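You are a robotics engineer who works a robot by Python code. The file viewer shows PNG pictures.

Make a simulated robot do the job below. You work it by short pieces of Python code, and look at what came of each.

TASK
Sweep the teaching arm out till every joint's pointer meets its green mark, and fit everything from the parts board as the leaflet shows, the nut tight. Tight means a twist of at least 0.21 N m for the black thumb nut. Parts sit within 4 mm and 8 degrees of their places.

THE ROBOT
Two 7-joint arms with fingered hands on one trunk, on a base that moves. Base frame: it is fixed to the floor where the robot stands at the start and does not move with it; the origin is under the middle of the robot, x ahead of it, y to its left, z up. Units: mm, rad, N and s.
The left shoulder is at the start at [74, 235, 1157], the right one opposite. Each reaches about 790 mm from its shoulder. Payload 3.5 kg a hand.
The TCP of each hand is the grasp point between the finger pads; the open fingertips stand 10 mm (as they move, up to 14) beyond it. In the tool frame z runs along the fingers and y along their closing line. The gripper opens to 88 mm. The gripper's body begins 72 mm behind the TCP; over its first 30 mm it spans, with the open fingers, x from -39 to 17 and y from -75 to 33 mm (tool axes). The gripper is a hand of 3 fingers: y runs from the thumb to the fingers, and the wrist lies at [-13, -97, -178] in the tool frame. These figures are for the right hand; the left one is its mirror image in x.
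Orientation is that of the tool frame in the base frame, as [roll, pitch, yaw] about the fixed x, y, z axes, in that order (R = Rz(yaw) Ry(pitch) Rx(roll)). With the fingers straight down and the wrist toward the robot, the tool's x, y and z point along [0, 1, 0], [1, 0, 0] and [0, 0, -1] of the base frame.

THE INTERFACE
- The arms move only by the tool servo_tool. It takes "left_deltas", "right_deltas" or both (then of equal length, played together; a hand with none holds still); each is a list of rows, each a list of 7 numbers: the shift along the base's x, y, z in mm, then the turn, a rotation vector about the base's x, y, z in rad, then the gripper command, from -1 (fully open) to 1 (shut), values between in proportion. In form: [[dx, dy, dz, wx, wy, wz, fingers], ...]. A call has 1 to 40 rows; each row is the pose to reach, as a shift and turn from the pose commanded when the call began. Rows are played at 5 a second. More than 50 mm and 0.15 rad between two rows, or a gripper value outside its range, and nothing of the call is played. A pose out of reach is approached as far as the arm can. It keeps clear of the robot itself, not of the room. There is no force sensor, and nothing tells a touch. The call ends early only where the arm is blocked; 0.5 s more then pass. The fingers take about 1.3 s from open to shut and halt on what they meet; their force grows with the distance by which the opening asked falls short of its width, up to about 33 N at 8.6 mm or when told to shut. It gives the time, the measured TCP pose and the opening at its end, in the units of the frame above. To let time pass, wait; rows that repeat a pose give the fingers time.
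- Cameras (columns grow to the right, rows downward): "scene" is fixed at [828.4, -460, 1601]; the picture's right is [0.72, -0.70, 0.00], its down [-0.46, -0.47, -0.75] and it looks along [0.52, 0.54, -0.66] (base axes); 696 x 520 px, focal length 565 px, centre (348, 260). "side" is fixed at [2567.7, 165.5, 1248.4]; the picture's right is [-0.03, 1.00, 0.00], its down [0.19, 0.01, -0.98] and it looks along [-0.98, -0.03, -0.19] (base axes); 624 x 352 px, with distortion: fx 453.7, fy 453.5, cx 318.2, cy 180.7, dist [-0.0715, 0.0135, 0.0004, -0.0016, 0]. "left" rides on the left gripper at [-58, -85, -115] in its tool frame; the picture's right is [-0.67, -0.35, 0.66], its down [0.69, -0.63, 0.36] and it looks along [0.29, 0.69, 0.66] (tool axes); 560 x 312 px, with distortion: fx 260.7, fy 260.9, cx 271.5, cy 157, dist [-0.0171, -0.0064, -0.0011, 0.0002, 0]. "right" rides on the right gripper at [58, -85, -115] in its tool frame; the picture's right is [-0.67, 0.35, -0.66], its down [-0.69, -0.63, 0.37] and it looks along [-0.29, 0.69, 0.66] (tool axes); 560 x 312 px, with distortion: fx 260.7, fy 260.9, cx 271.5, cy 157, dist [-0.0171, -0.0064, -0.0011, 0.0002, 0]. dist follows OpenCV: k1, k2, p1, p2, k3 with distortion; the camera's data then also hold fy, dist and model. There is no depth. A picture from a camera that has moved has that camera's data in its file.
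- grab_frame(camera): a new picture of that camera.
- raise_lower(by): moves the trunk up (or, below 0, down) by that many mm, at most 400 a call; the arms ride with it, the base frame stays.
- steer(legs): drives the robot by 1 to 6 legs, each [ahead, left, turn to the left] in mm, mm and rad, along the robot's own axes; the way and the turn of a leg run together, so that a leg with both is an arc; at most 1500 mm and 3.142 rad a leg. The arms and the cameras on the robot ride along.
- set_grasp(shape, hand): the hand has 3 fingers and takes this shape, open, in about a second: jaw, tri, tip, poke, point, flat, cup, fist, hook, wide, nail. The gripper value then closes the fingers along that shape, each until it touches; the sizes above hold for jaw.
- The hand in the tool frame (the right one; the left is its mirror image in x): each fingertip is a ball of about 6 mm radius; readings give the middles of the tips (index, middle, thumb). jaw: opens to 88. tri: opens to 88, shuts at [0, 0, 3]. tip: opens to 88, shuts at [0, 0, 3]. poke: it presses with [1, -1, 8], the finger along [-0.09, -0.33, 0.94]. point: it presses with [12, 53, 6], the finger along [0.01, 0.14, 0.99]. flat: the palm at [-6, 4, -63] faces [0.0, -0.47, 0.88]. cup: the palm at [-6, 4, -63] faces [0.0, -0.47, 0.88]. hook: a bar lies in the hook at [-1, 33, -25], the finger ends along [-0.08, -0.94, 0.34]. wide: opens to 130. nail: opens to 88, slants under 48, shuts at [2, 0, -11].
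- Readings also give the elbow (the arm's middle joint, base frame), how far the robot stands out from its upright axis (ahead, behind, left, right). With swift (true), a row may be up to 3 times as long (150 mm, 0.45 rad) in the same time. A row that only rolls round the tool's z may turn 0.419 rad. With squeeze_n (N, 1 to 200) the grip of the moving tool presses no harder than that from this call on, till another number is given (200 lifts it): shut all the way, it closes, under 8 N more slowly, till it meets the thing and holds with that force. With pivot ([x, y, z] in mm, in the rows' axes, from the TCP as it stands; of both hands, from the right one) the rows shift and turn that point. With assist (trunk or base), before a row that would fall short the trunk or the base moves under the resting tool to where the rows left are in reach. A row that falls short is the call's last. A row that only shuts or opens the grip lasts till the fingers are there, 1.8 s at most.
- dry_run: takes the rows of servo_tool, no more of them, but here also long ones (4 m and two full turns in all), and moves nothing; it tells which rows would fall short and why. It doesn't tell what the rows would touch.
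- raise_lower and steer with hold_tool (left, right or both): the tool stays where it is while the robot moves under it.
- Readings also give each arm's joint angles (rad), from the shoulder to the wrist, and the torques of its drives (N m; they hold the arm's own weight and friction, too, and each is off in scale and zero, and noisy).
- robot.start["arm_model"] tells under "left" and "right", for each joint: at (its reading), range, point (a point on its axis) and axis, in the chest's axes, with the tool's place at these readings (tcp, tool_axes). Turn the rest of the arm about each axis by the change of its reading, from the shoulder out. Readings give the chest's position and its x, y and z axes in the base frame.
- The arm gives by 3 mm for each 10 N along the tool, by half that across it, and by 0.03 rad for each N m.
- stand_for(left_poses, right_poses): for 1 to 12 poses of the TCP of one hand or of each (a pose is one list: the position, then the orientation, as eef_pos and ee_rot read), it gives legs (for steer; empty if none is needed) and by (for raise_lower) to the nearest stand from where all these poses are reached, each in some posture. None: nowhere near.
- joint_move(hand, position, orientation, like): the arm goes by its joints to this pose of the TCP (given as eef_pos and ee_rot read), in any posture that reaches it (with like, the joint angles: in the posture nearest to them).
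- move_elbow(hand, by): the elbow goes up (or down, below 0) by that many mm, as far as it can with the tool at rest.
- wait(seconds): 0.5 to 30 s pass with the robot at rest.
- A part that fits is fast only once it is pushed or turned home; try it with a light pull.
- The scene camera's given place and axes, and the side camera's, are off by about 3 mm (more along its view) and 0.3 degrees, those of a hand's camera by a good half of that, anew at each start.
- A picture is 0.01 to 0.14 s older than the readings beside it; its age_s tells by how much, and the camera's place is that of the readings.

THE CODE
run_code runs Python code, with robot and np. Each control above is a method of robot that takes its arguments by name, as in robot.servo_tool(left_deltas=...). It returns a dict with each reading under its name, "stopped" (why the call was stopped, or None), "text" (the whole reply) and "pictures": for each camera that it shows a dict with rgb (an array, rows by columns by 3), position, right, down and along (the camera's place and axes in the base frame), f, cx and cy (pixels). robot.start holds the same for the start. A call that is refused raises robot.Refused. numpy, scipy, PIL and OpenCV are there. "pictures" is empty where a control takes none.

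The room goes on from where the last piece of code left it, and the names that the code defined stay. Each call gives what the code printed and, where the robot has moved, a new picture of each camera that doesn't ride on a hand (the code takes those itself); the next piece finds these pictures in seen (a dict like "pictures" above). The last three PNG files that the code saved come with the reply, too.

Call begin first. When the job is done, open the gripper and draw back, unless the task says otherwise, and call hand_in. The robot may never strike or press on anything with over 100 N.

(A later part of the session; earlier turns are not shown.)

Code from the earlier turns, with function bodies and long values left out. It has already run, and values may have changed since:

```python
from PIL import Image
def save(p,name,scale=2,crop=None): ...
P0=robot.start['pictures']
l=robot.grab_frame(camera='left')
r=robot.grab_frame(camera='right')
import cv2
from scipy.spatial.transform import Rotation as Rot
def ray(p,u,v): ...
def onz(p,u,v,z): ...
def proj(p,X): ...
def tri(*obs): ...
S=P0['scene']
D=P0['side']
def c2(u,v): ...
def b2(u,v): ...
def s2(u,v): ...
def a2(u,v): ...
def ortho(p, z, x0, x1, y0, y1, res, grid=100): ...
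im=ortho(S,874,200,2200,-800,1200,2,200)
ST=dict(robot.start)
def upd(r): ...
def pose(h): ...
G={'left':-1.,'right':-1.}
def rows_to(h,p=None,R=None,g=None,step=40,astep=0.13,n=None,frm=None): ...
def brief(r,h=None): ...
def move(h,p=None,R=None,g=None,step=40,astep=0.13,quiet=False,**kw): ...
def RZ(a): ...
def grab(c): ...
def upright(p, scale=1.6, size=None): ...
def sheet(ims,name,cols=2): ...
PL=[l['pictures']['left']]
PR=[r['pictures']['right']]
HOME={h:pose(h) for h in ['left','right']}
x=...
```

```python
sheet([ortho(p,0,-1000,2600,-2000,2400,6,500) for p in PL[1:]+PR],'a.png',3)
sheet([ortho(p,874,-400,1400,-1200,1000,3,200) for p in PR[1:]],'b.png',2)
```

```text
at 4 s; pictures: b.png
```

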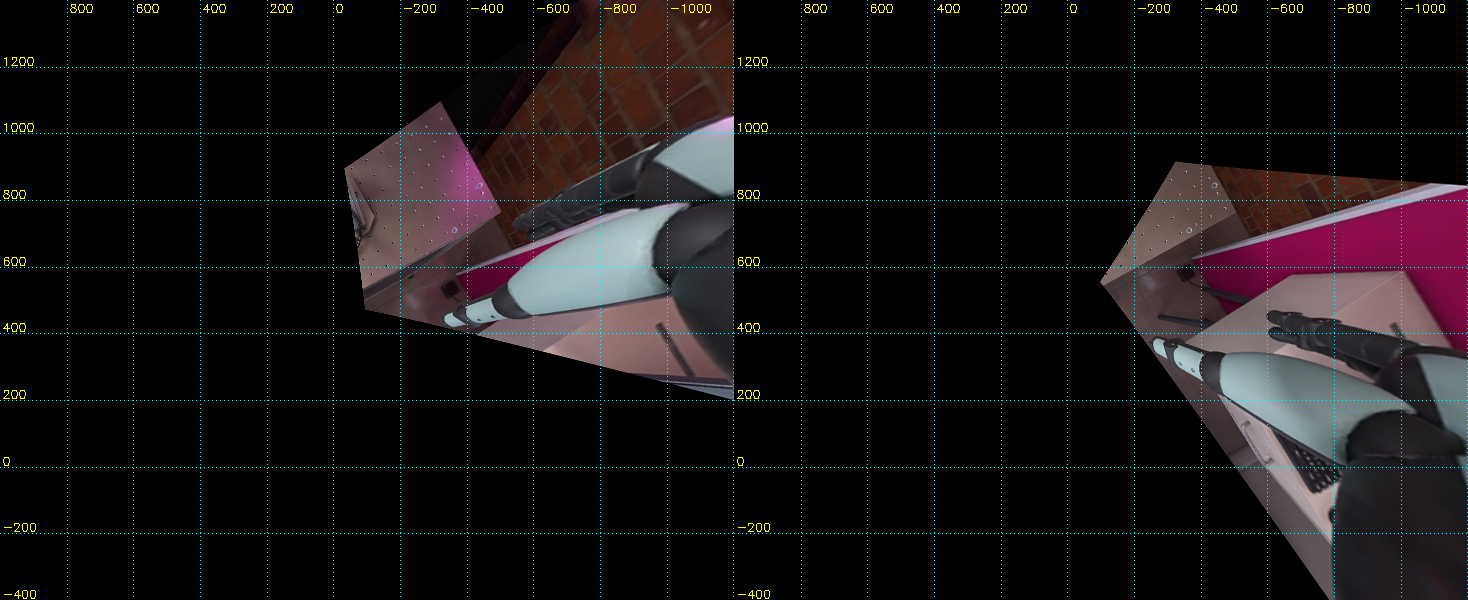

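View /workdir/runs/start0/a.png

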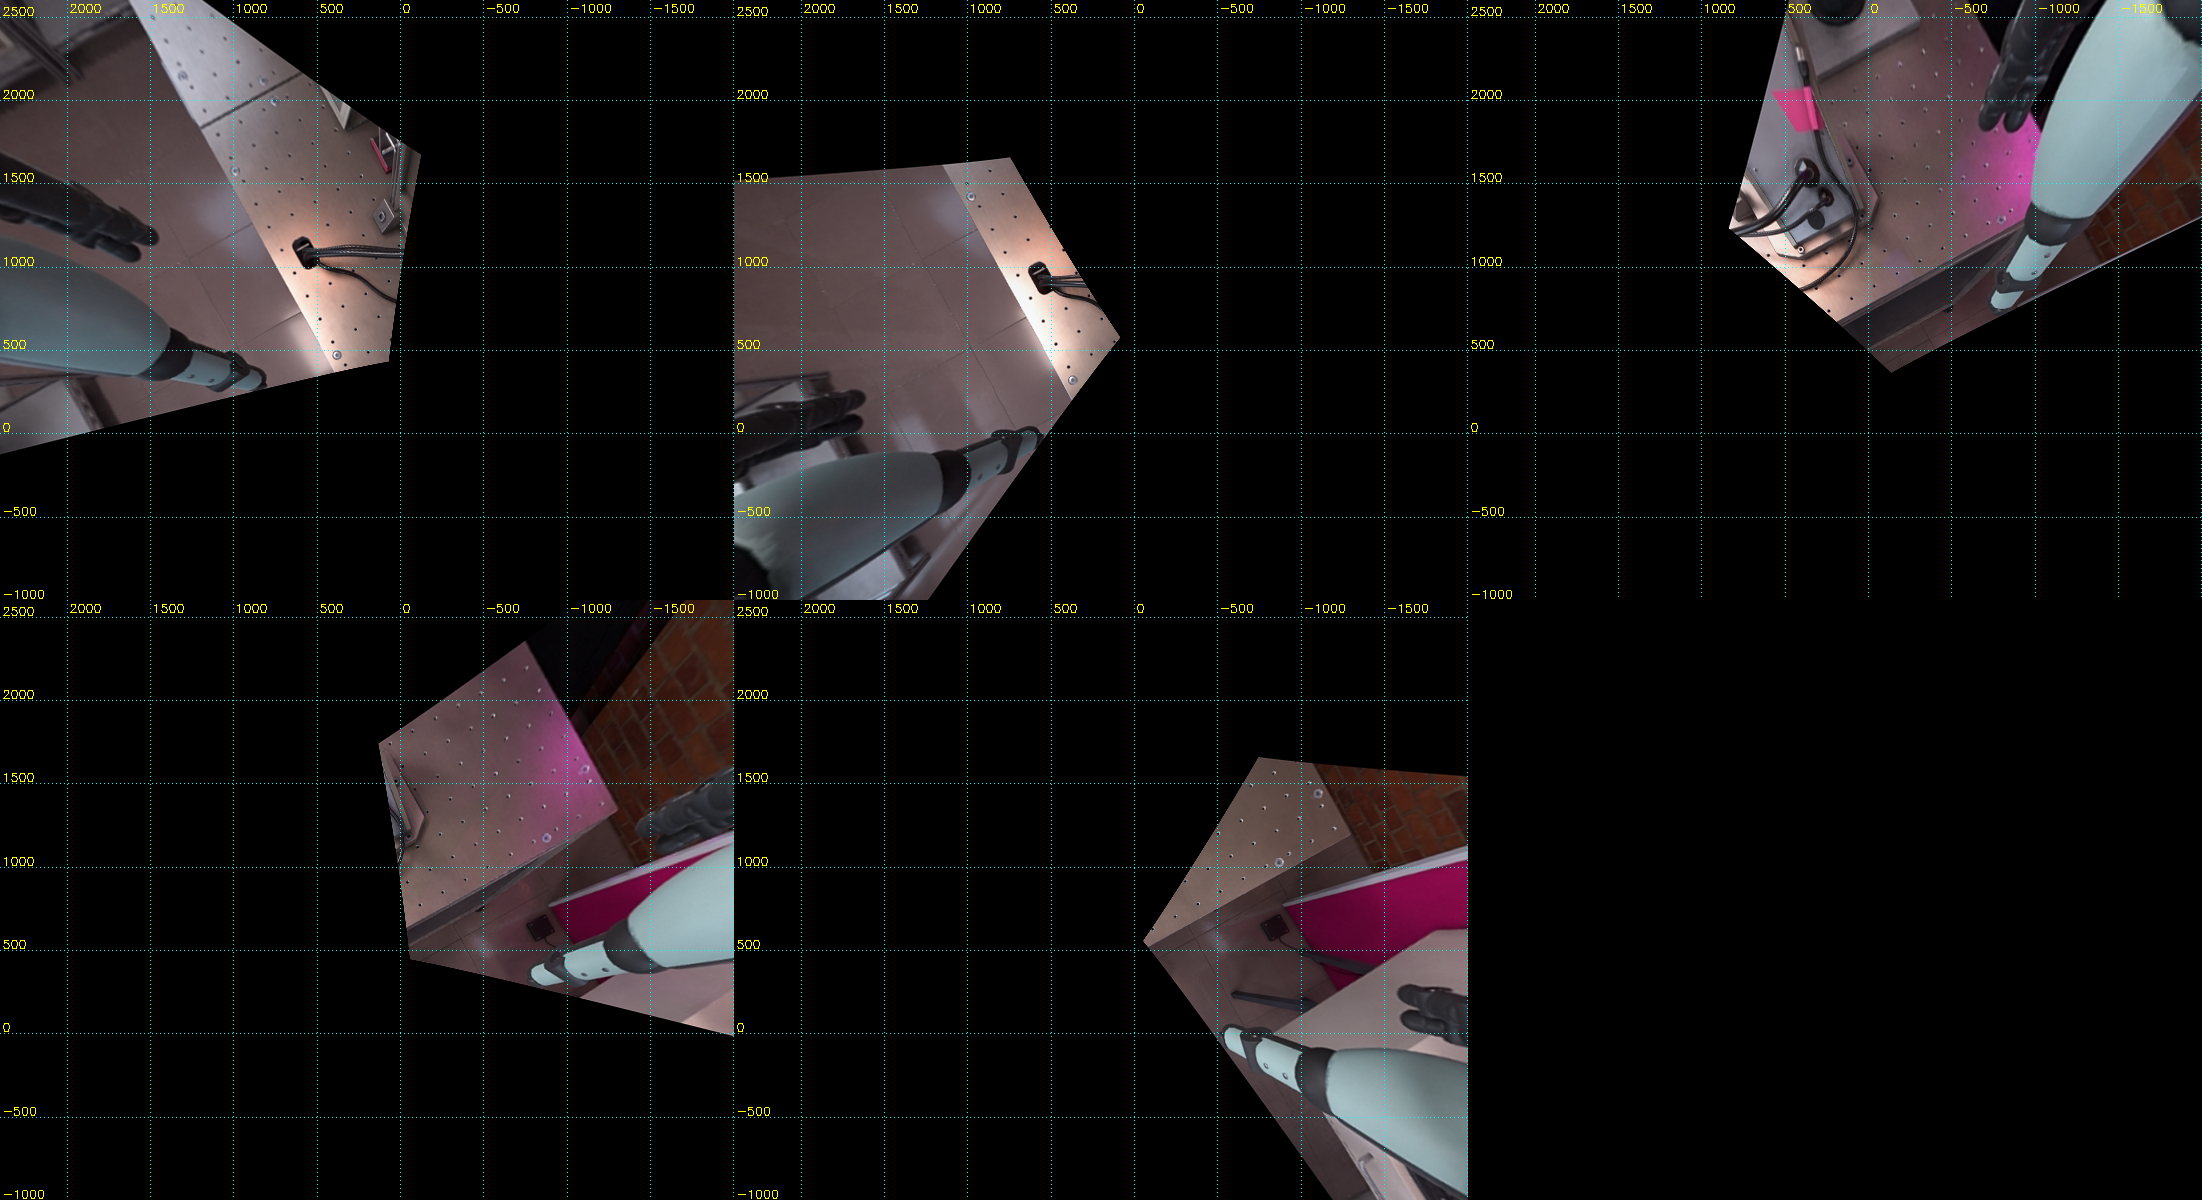

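```python
rl=rows_to('left',*HOME['left'],n=12);rr=rows_to('right',*HOME['right'],n=12)
x=upd(robot.servo_tool(left_deltas=rl,right_deltas=rr));brief(x)
TH=np.radians(28.4);U=np.array([np.cos(TH),np.sin(TH),0]);V=np.array([-np.sin(TH),np.cos(TH),0]);O=np.array([1812,81,0.]);Z=np.array([0,0,1.])
def T(u,v,z=0): return O+u*U+v*V+z*Z
def Ti(p): p=np.array(p,float);p=np.r_[p,0][:3];return np.array([(p-O)@U,(p-O)@V,p[2]])
def drive(x,y,h=None,**kw):
    x0,y0,h0=ST['robot x, y, heading']
    d=RZ(-h0)[:2,:2]@np.array([x-x0,y-y0])
    legs=[]
    if np.linalg.norm(d)>1: legs.append([float(d[0]),float(d[1]),0.])
    if h is not None:
        dh=(h-h0+np.pi)%(2*np.pi)-np.pi
        if abs(dh)>.003: legs.append([0.,0.,float(dh)])
    r=upd(robot.steer(legs=legs,**kw));print('base',ST['robot x, y, heading'],'T',Ti(ST['robot x, y, heading'][:2]),r['stopped'],'t',ST['time']);return r
r=drive(-40,750)
r=drive(*T(-530,1250)[:2],TH-np.pi/2)
print(r['text'])
sheet([upright(grab('left'),1.3),upright(grab('right'),1.3)],'a.png')
```

```text
t=7.0 stopped=None | left [499.0, 257.9, 1172.7] [-3.14, 0.0, 1.568] w=87.5 | right [512.5, -212.2, 1181.3] [-3.138, -0.002, 1.577] w=87.4
base [-40.2, 753.0, 0.005] T [-1309.7  1472.1     0. ] None t 11.5
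base [747.4, 926.7, -1.066] T [-534.2 1250.3    0. ] None t 19.0
time: 19.0
left_eef_pos: [1215.0, 615.1, 1172.2]
left_ee_rot: [-3.138, 0.001, 0.497]
left_grip_width: 87.5
left_shape: jaw
left_fingertips: [[-5.2, 49.4, 1.6], [9.3, 50.0, 3.3], [0.0, -50.3, 0.8]]
left_joint angles: [2.058, 1.524, -1.426, 1.957, 2.039, -1.583, 1.391]
left_joint torques: [7.89, 1.06, 6.37, -2.94, -0.3, 0.14, 0.04]
left_elbow: [1261.9, 975.6, 1293.7]
right_eef_pos: [810.0, 378.3, 1180.9]
right_ee_rot: [-3.137, 0.0, 0.5]
right_grip_width: 87.4
right_shape: jaw
right_fingertips: [[5.5, 48.9, 1.5], [-9.3, 49.5, 3.1], [0.2, -49.3, 1.8]]
right_joint angles: [2.152, 1.377, -1.504, 1.894, -2.033, 1.576, -2.601]
right_joint torques: [10.35, -0.28, 5.79, -1.8, -0.14, -0.36, 0.02]
right_elbow: [468.7, 512.8, 1308.6]
trunk travel left (down, up): [-225.0, 230.0]
robot x, y, heading: [747.4, 926.7, -1.066]
stands out: [577.0, 265.0, 547.0, 515.0]
chest position: [757.7, 915.5, 1148.4]
chest axes: [[0.4722, -0.8699, -0.1426], [0.8788, 0.4771, -0.0004], [0.0684, -0.1252, 0.9898]]
at 19 s; pictures: scene, side, a.png
```

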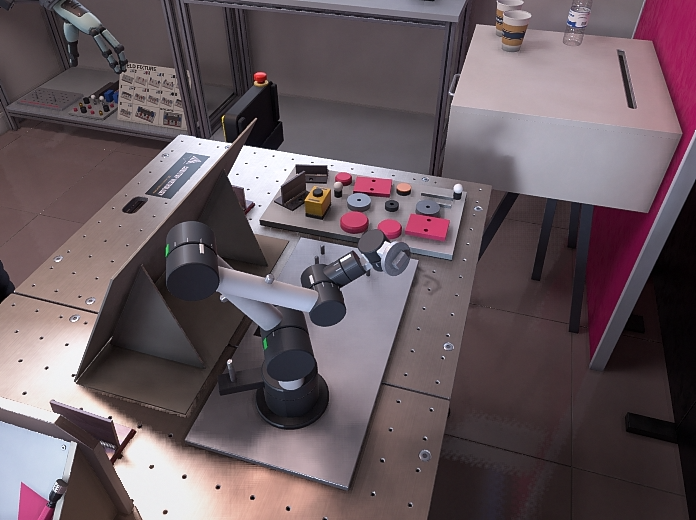

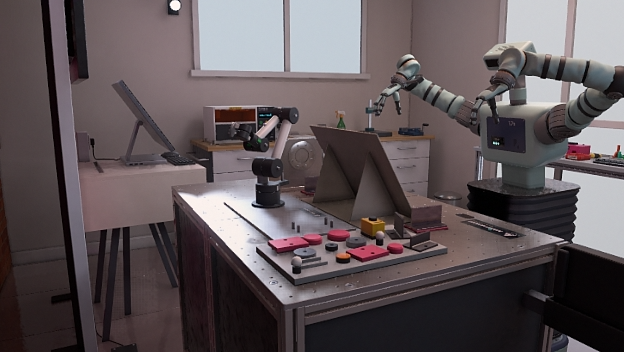

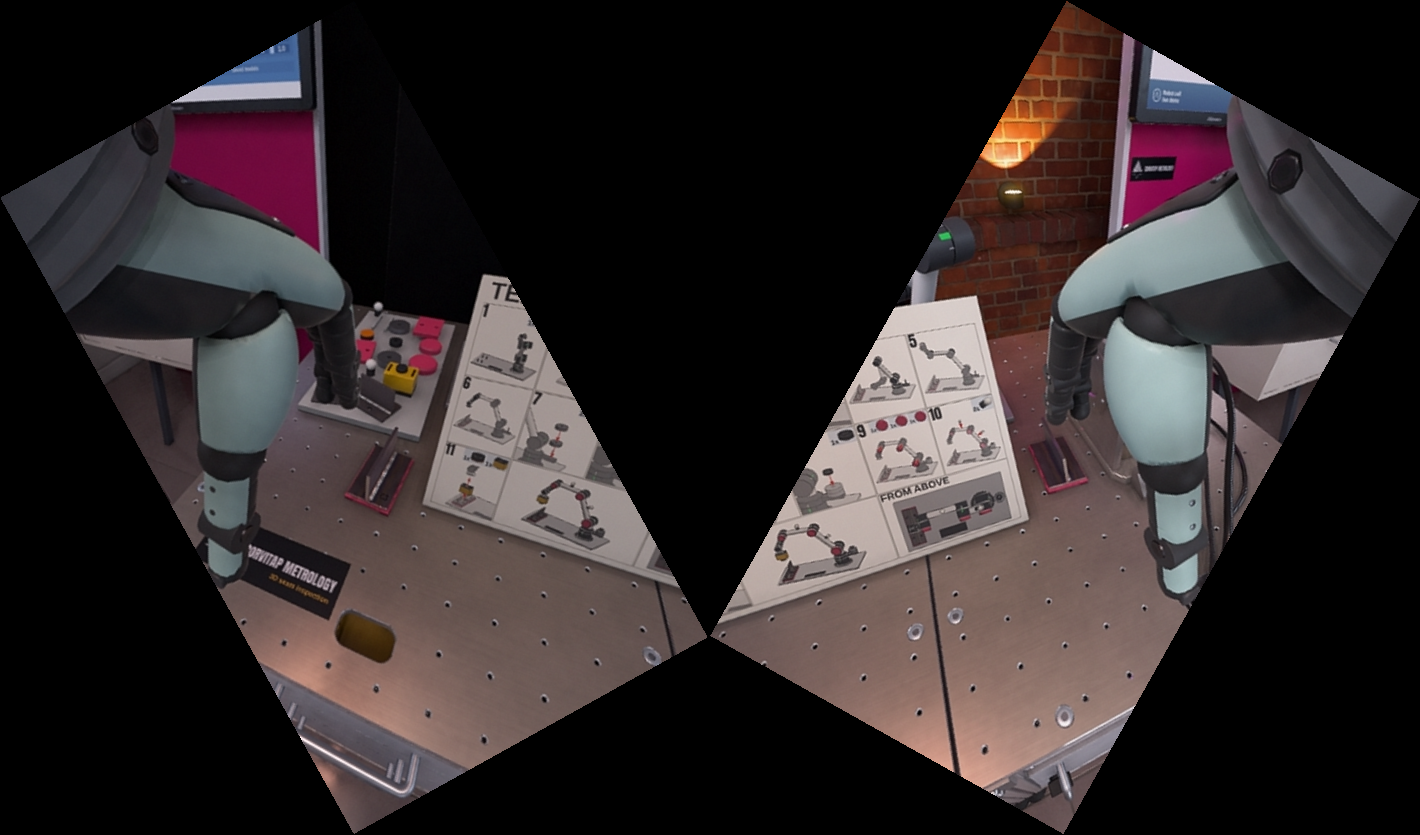

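```python
A=grab('left');B=grab('right')
save(A,'a.png',2.5);save(B,'b.png',2.5)
```

```text
at 19 s; pictures: a.png, b.png
```

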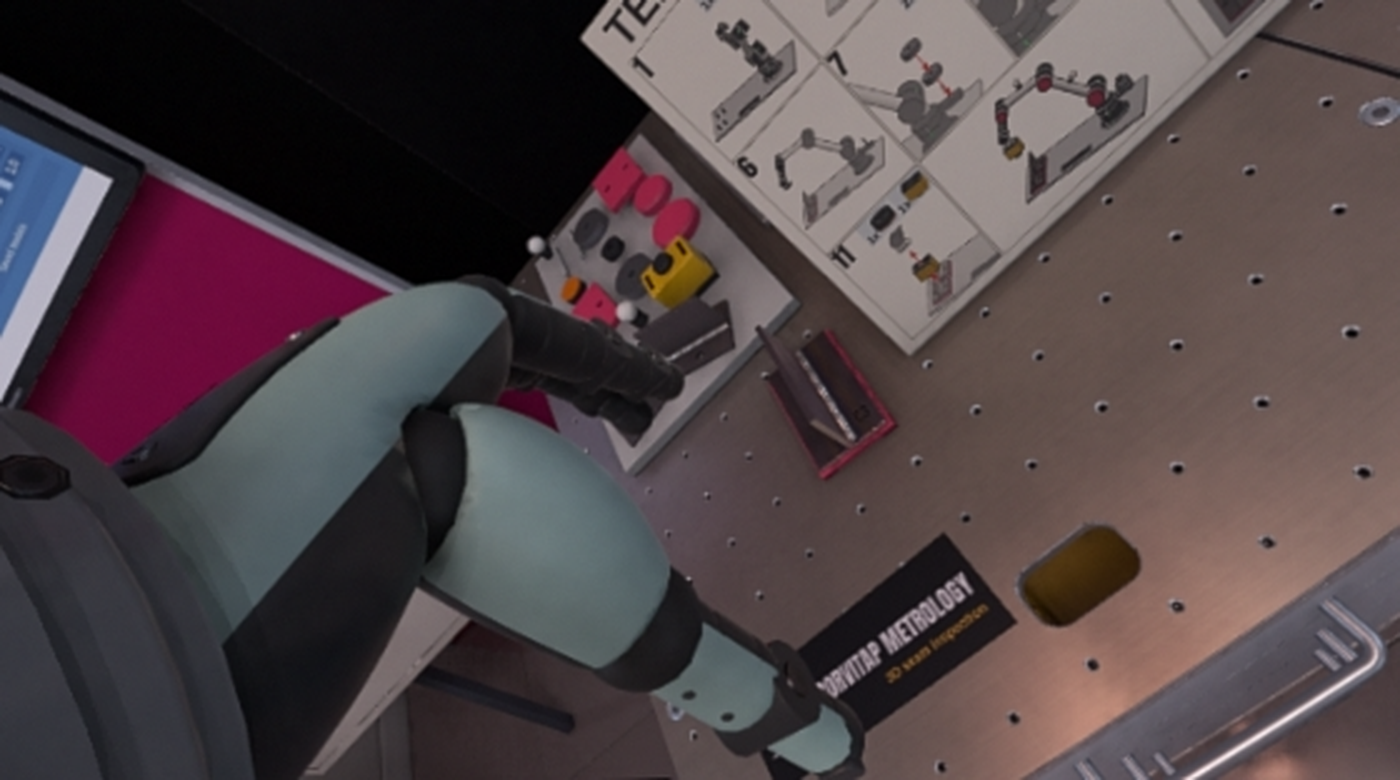

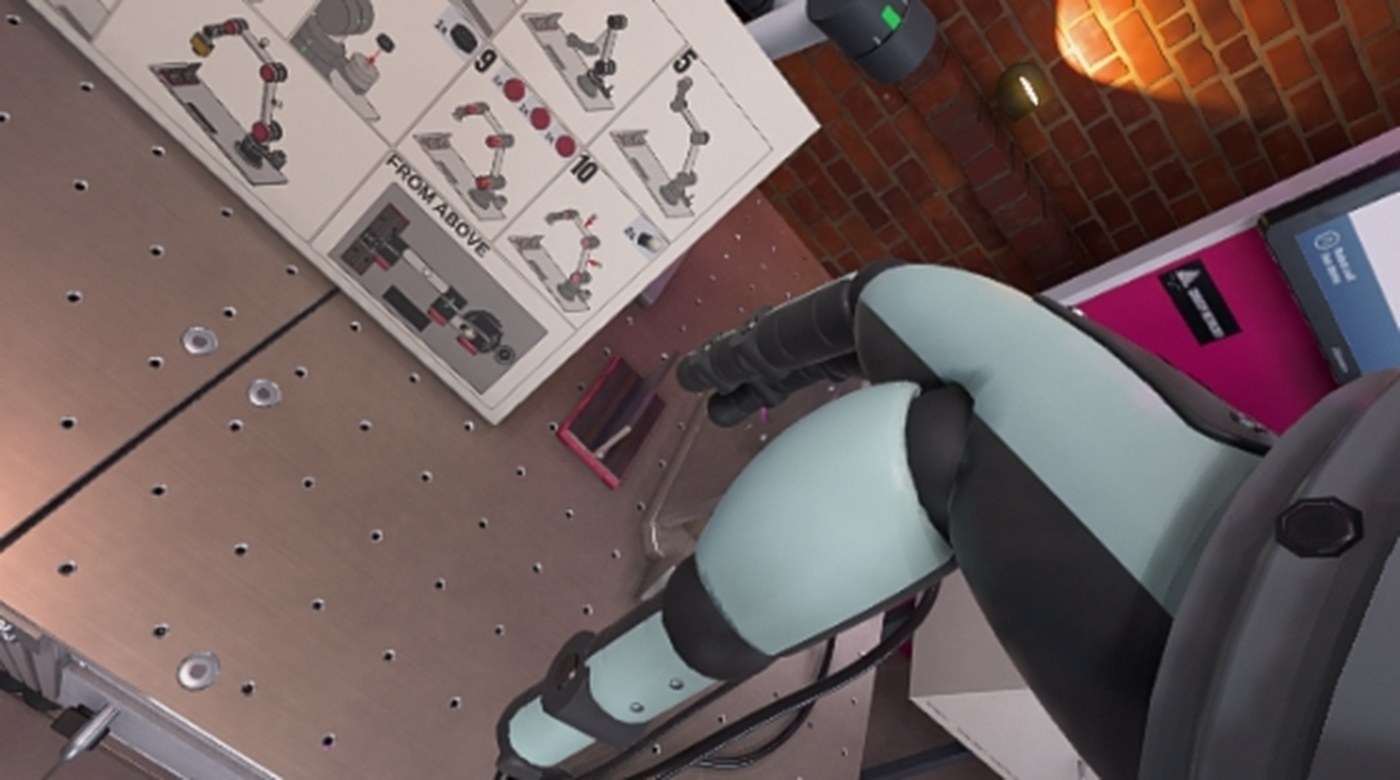

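```python
def q(u,v,s=2.5): return ((u+.5)/s-.5,(v+.5)/s-.5)
TL=tri((A,*q(583,39)),(S,*s2(564,259)),(D,*b2(1087,270)));TR=tri((B,*q(820,126)),(S,*s2(246,614)),(D,*b2(750,228)))
BL=onz(A,*q(908,350),880);BR=onz(B,*q(496,420),880)
print(TL,TR,BL,BR);TL=TL[0];TR=TR[0]
print([Ti(p) for p in (TL,TR,BL,BR)])
ex=(TR-TL+BR-BL);ex/=np.linalg.norm(ex);ey=(BL-TL+BR-TR)/2;LH=np.linalg.norm(ey);ey-=ex*(ey@ex);ey/=np.linalg.norm(ey);LN=np.cross(ey,ex);LW=np.linalg.norm(TR-TL)
print(LW,LH,np.round(LN,3).tolist())
CAM={}
for h,p in(('left',A),('right',B)):
    P,R=pose(h);CAM[h]=dict(p);CAM[h].pop('rgb')
    CAM[h]['position']=R.T@(p['position']-P)
    for k in('right','down','along'):CAM[h][k]=R.T@p[k]
    print(h,{k:np.round(CAM[h][k],3).tolist() for k in('position','right','down','along')})
def align(a,b):
    a=a/np.linalg.norm(a);b=b/np.linalg.norm(b);c=np.cross(a,b);s=np.linalg.norm(c)
    return np.eye(3) if s<1e-9 else Rot.from_rotvec(c/s*np.arctan2(s,a@b)).as_matrix()
def look(h,target,dist,R,dirn=None,px=None):
    if px is None: px=(160,135) if h=='right' else (385,135)
    o,d=ray(CAM[h],*px)
    if dirn is not None: R=align(R@d,np.array(dirn,float))@R
    return np.array(target)-R@d*dist-R@o,R
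def handpts(h,P,R):
    s=1 if h=='right' else -1
    pts=[[x*s,y,z] for x in(-24,20) for y in(-57,62) for z in(9,-109)]+[[-13*s,-97,-178],[58*s,-85,-115]]
    return P+np.array(pts)@R.T
Rr=pose('right')[1]
for a,b in[(330,90),(330,220),(100,90),(100,220)]:
    P,R=look('right',TL+ex*a+ey*b,215,Rr,-LN)
    hp=handpts('right',P,R);print(Ti(P),np.round(Rot.from_matrix(R).as_euler('xyz'),2).tolist(),((hp-TL)@LN).min(),hp[:,2].min())
```

```text
(array([1333.9,  284.8, 1143.3]), [0.6596002981804991, 2.2117677595593626, 2.321006102037597]) (array([ 967.8,   83.4, 1143.1]), [2.4004330044945634, 2.4055963767568187, 1.9430458199888816]) [1262.3  409.8  880. ] [899.9 210.6 880. ]
[array([-323.6,  406.6, 1143.3]), array([-741.4,  403.6, 1143.1]), array([-327.1,  550.7,  880. ]), array([-740.7,  547.8,  880. ])]
417.8220064121805 300.0533939031215 [-0.423, 0.768, 0.48]
left {'position': [-59.27, -84.949, -116.436], 'right': [-0.67, -0.347, 0.656], 'down': [0.684, -0.631, 0.365], 'along': [0.288, 0.694, 0.66]}
right {'position': [56.871, -85.237, -115.81], 'right': [-0.671, 0.349, -0.654], 'down': [-0.686, -0.627, 0.369], 'along': [-0.282, 0.697, 0.66]}
[-719.7  509.8 1105.8] [2.65, 0.01, 0.44] 32.236636206162174 1070.916338641129
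[-720.1  572.2  991.8] [2.65, 0.01, 0.44] 32.23663620616214 956.8954614875522
[-489.7  511.4 1105.8] [2.65, 0.01, 0.44] 32.23663620616213 1070.9681312001987
[-490.1  573.9  991.8] [2.65, 0.01, 0.44] 32.23663620616205 956.947254046622
at 19 s; pictures: none, as the robot has not moved
```

```python
upd(robot.set_grasp(shape='fist',hand='right'));upd(robot.set_grasp(shape='fist',hand='left'))
r=drive(*T(-530,1180)[:2])
def planeimg(p,o,ex,ey,w,h,res,mask=None):
    xs=np.arange(0,w,res);ys=np.arange(0,h,res);X,Y=np.meshgrid(xs,ys)
    pts=o+X.ravel()[:,None]*ex+Y.ravel()[:,None]*ey-np.array(p['position'])
    c=np.stack([pts@p['right'],pts@p['down'],pts@p['along']],1)
    ok=c[:,2]>1;x=c[:,0]/np.maximum(c[:,2],1);y=c[:,1]/np.maximum(c[:,2],1);r2=x*x+y*y;ok&=r2<2.2
    k=np.array(p.get('dist',np.zeros(5)));rad=1+k[0]*r2+k[1]*r2*r2
    xd=x*rad+2*k[2]*x*y+k[3]*(r2+2*x*x);yd=y*rad+k[2]*(r2+2*y*y)+2*k[3]*x*y
    u=np.where(ok,p['f']*xd+p['cx'],-10).reshape(X.shape).astype('f4');v=np.where(ok,p.get('fy',p['f'])*yd+p['cy'],-10).reshape(X.shape).astype('f4')
    return cv2.remap(np.ascontiguousarray(p['rgb']),u,v,cv2.INTER_LANCZOS4)
LP=[]
for a,b in[(330,90),(330,220)]:
    P,R=look('right',TL+ex*a+ey*b,190,Rr,-LN)
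    move('right',P,R);LP.append(grab('right'))
save(LP[0],'a.png',2.5)
for i,n in((0,'b.png'),(1,'c.png')): Image.fromarray(planeimg(LP[i],TL+ex*150,ex,ey,280,300,.25)).save(n)
```

```text
base [785.8, 868.9, -1.076] T [-528.  1181.2    0. ] None t 23.8
t=25.3 stopped=None | right [946.3, 168.6, 1093.2] [2.652, 0.011, 0.445] w=0.0
t=26.7 stopped=None | right [929.9, 197.9, 1033.5] [2.655, 0.014, 0.44] w=0.0
at 27 s; pictures: scene, side, a.png, b.png, c.png
```

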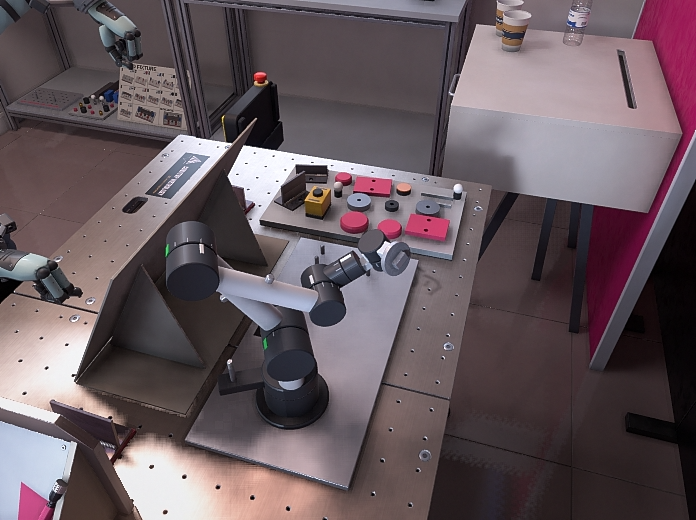

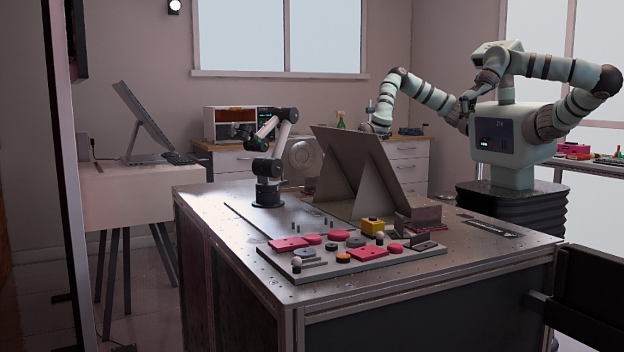

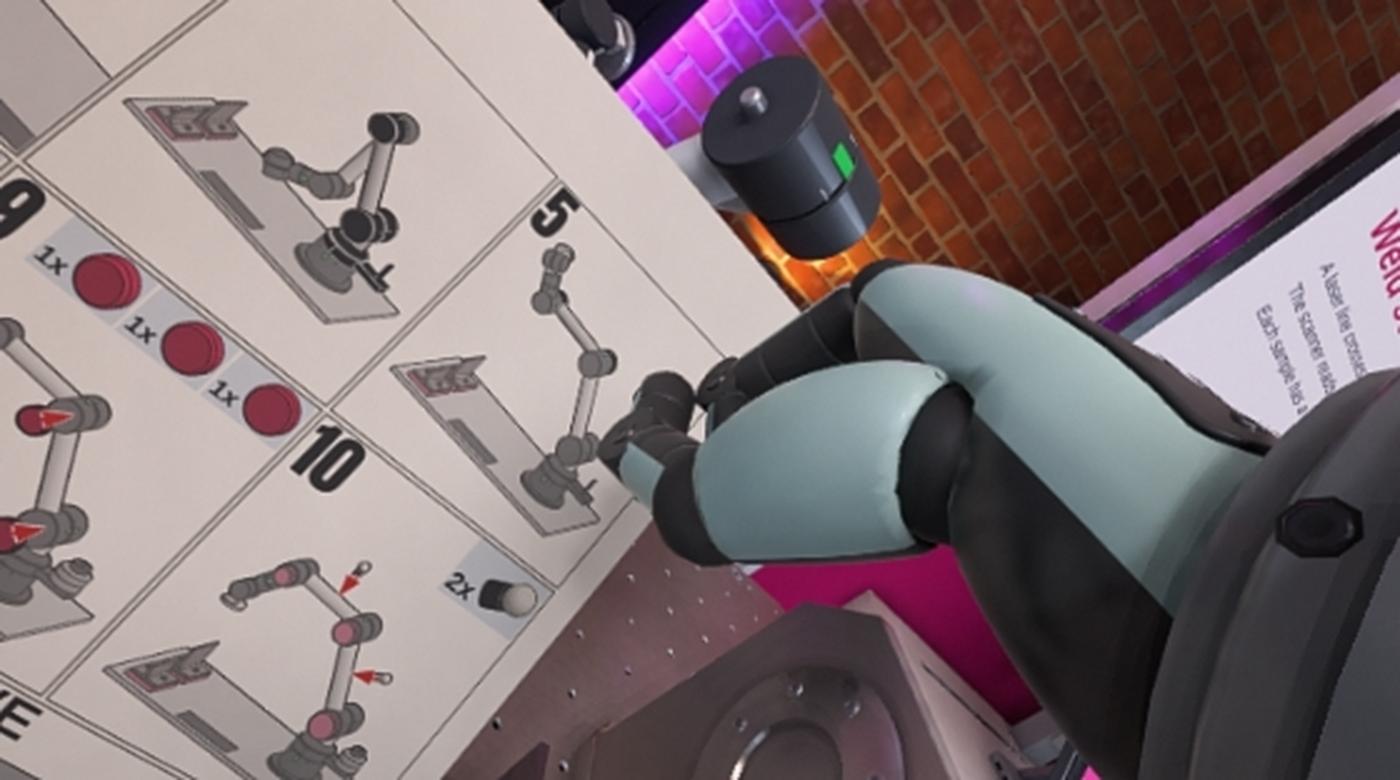

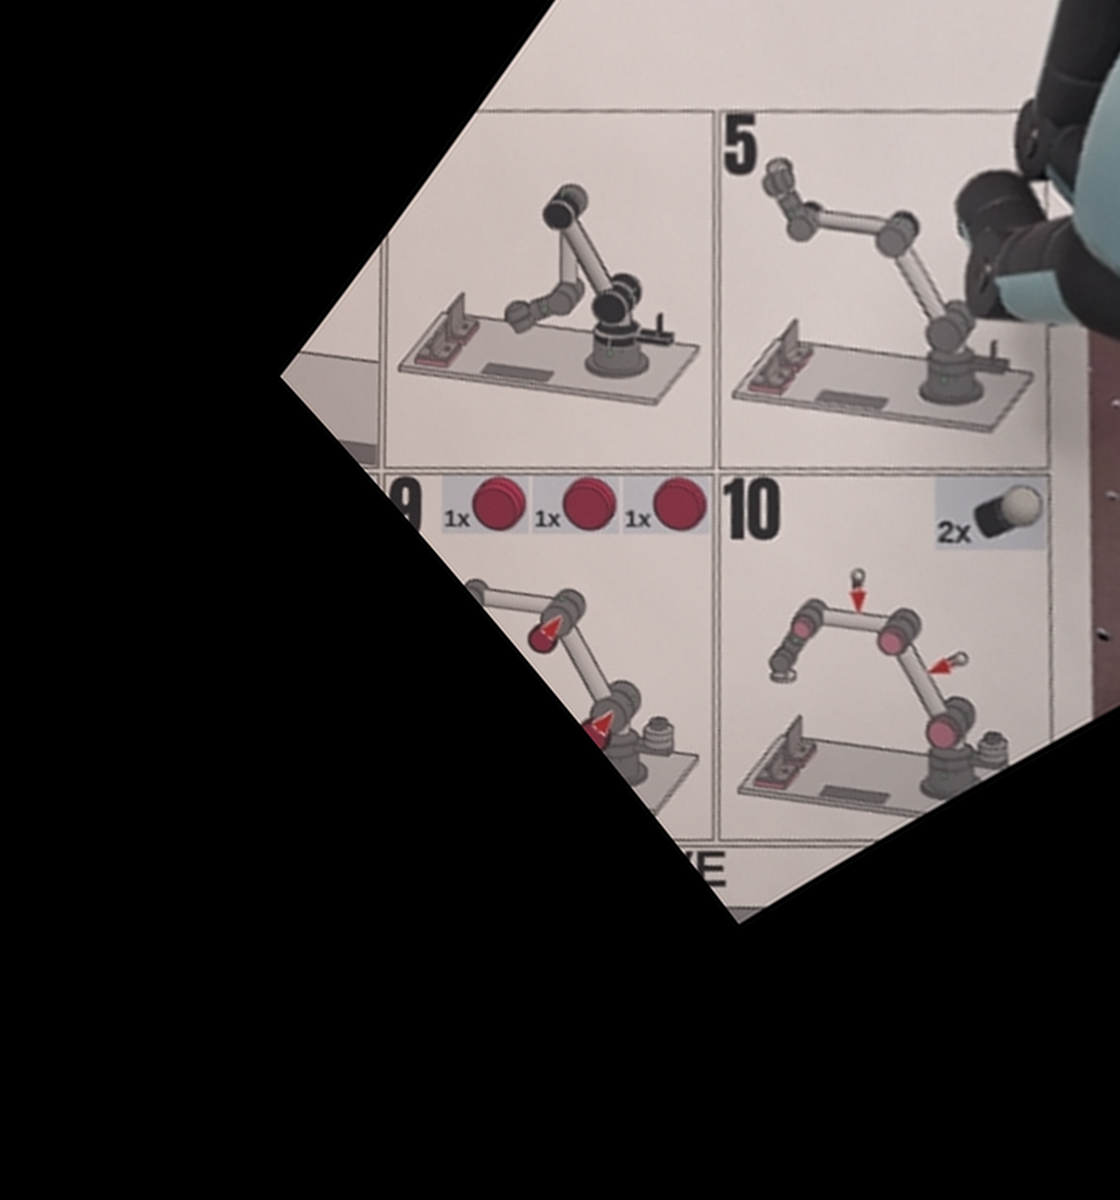

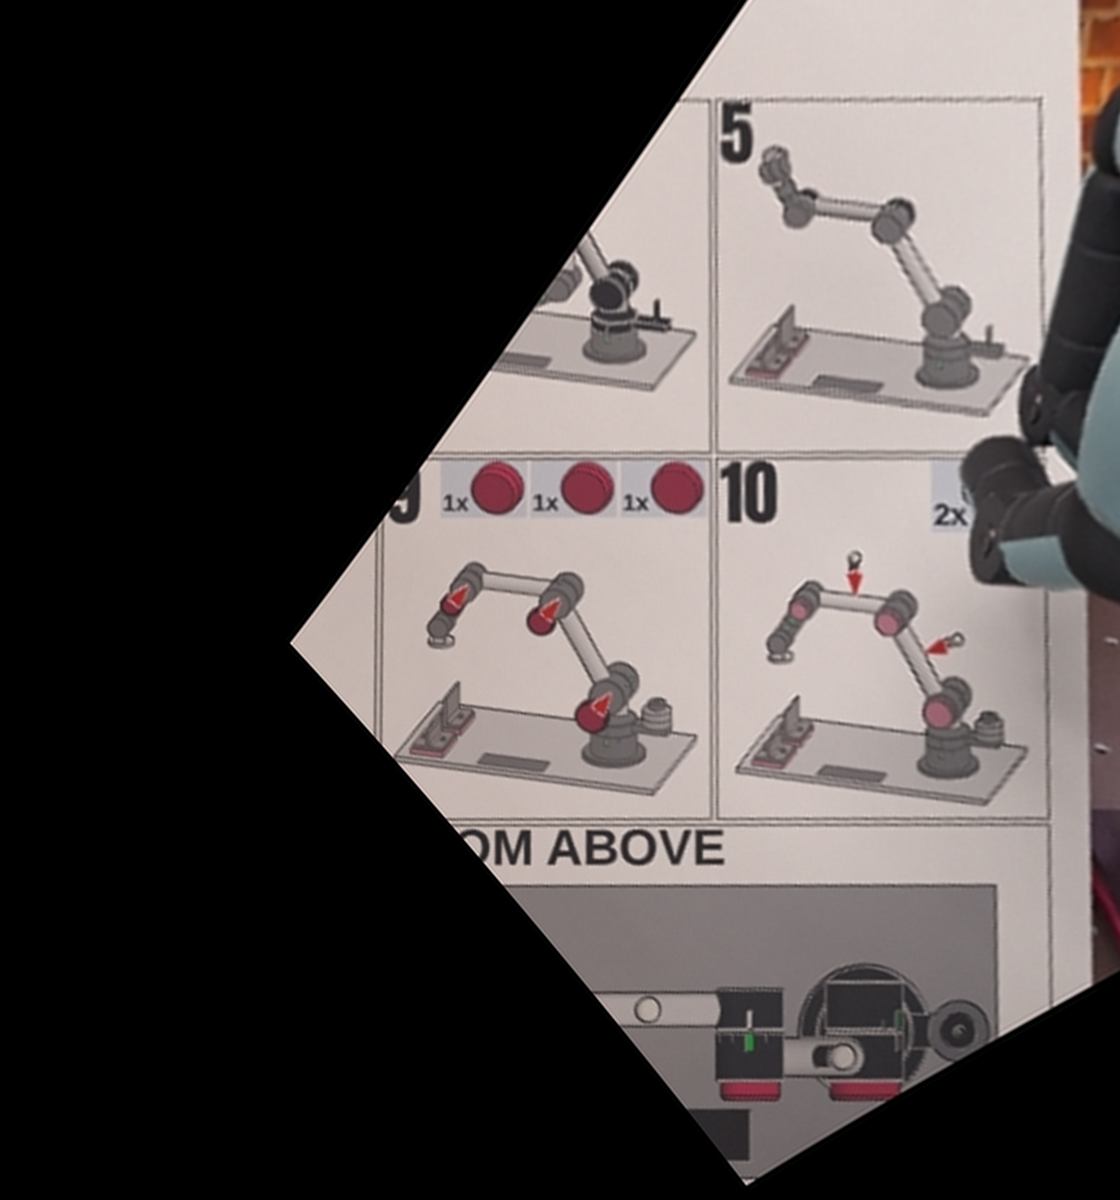

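```python
print(P,ST['text'])
print(robot.dry_run(right_deltas=rows_to('right',P,R))['text'])
```

```text
[917.  222.6 979.8] time: 26.7
left_eef_pos: [1251.3, 554.9, 1173.8]
left_ee_rot: [-3.137, 0.003, 0.499]
left_grip_width: 0.0
left_shape: fist
left_fingertips: [[-4.8, -5.2, -47.9], [7.7, -5.8, -47.9], [-15.6, 14.6, -16.4]]
left_joint angles: [2.056, 1.524, -1.426, 1.958, 2.037, -1.58, 1.393]
left_joint torques: [8.1, 0.83, 6.43, -2.97, -0.3, 0.16, 0.05]
left_elbow: [1299.3, 918.6, 1294.8]
right_eef_pos: [929.9, 197.9, 1033.5]
right_ee_rot: [2.655, 0.014, 0.44]
right_grip_width: 0.0
right_shape: fist
right_fingertips: [[5.1, -5.1, -47.6], [-7.3, -5.9, -47.8], [16.1, 14.6, -16.4]]
right_joint angles: [2.229, 0.925, -2.346, 1.766, -2.869, 0.881, -1.227]
right_joint torques: [13.59, 1.78, 4.05, -2.37, -0.12, 0.16, -0.01]
right_elbow: [632.9, 435.1, 1323.1]
right hand out of reach, approached as far as the arm can: row 3 (row 3: joint 5 at its end (1 is at the shoulder); short by 29.0 mm and 0.0 rad)
right joints allow a turn about the tool's z of: [2.793, 0.0]
trunk travel left (down, up): [-225.0, 230.0]
robot x, y, heading: [785.6, 869.2, -1.076]
stands out: [675.0, 265.0, 547.0, 414.0]
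chest position: [796.4, 855.3, 1148.9]
chest axes: [[0.4726, -0.8698, -0.142], [0.8787, 0.4775, -0.0004], [0.0682, -0.1246, 0.9899]]
right hand would fall short: row 1, 2 (row 1: joint 5 at its end (1 is at the shoulder); short by 29.0 mm and 0.0 rad; another posture of the arm reaches the last pose; with assist the robot looks for a place from which the rows are in reach)
right fingertips at the last pose, as now bent (base frame): [[910.0, 248.0, 1021.0], [898.0, 243.0, 1021.0], [934.0, 223.0, 1002.0]]
at 27 s; pictures: scene, side
```

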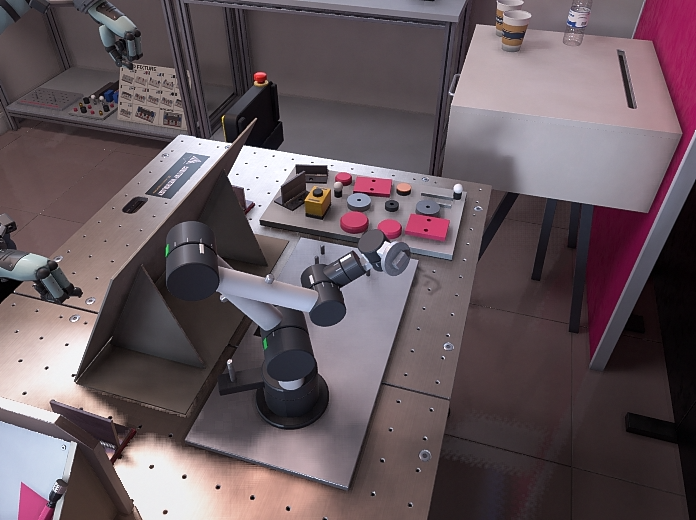

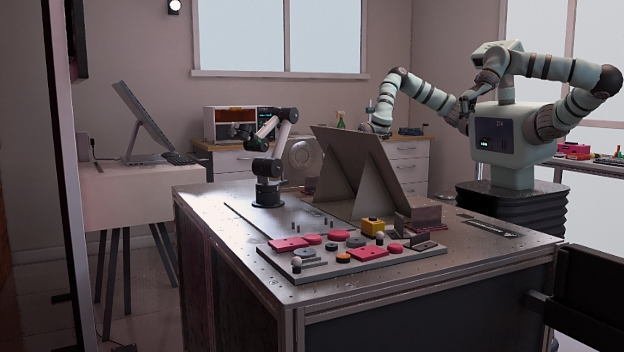

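```python
AM=robot.start['arm_model']
def chest(): return np.array(ST['chest position'],float),np.array(ST['chest axes'],float).T
def fk(h,qq,ch=None,full=False):
    m=AM[h];R=np.eye(3);t=np.zeros(3);pts=[];axs=[]
    for i in range(7):
        a=np.array(m['axis'][i]);a=a/np.linalg.norm(a);p=np.array(m['point'][i])
        pts.append(R@p+t);axs.append(R@a)
        th=qq[i]-m['at'][i];K=np.array([[0,-a[2],a[1]],[a[2],0,-a[0]],[-a[1],a[0],0]])
        Ri=np.eye(3)+np.sin(th)*K+(1-np.cos(th))*K@K
        t=R@(p-Ri@p)+t;R=R@Ri
    cp,cR=ch if ch is not None else chest()
    P=cp+cR@(R@np.array(m['tcp'])+t);RR=cR@R@np.array(m['tool_axes']).T
    if full: return P,RR,cp+np.array(pts)@cR.T,np.array(axs)@cR.T
    return P,RR
for h in('left','right'):
    P_,R_=fk(h,ST[h+'_joint angles']);print(P_-pose(h)[0],np.round(Rot.from_matrix(R_@pose(h)[1].T).as_rotvec(),3).tolist())
_move=move
def move(h,p=None,R=None,g=None,step=40,astep=0.13,quiet=False,**kw):
    r=_move(h,p,R,g,step,astep,quiet,**kw)
    for ln in r['text'].split('\n'):
        if 'out of reach' in ln or 'blocked' in ln or 'short' in ln or 'assist' in ln: print('!!',ln)
    return r
r=upd(robot.move_elbow(hand='right',by=-120));print(ST['right_joint angles'],ST['right_elbow'])
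for a,b in[(310,245),(200,245),(205,135),(205,60)]:
    P,R=look('right',TL+ex*a+ey*b,180,Rr,-LN)
    hp=handpts('right',P,R);print('low',hp[:,2].min())
    move('right',P,R);LP.append(grab('right'))
print(ST['right_joint angles'])
def LV(p,a,b,w=170,h=110,res=.2): return planeimg(p,TL+ex*(a-w/2)+ey*(b-h/2),ex,ey,w,h,res)
Image.fromarray(LV(LP[2],325,250,180,100,.125)).save('a.png')
Image.fromarray(LV(LP[3],175,250,180,100,.125)).save('b.png')
sheet([LV(LP[4],210,160,110,110,.14),LV(LP[5],210,70,110,110,.14)],'c.png')
```

```text
[0.4 2.3 2.4] [-0.004, -0.003, 0.002]
[0.  0.6 3.6] [-0.004, -0.001, 0.0]
[2.218, 0.946, -2.311, 1.772, -2.861, 0.897, -1.272] [628.8, 430.2, 1318.5]
low 918.1610583601929
t=27.9 stopped=None | right [931.0, 198.7, 1032.2] [2.655, 0.014, 0.44] w=0.0
!! right hand out of reach, approached as far as the arm can: row 1 (row 1: joint 5 at its end (1 is at the shoulder); short by 27.0 mm and 0.0 rad)
low 918.1858287145309
t=28.9 stopped=None | right [933.9, 202.5, 1028.5] [2.653, 0.016, 0.439] w=0.0
!! right hand out of reach, approached as far as the arm can: row 1 (row 1: joint 5 at its end (1 is at the shoulder); short by 31.0 mm and 0.0 rad)
low 1014.6639065346676
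t=30.3 stopped=None | right [1050.9, 238.9, 1050.5] [2.66, 0.018, 0.437] w=0.0
low 1080.4451818155771
t=31.4 stopped=None | right [1069.2, 206.4, 1115.4] [2.659, 0.007, 0.451] w=0.0
[2.265, 0.604, -2.171, 1.306, -2.299, 0.836, -1.66]
at 31 s; pictures: scene, side, a.png, b.png, c.png
```

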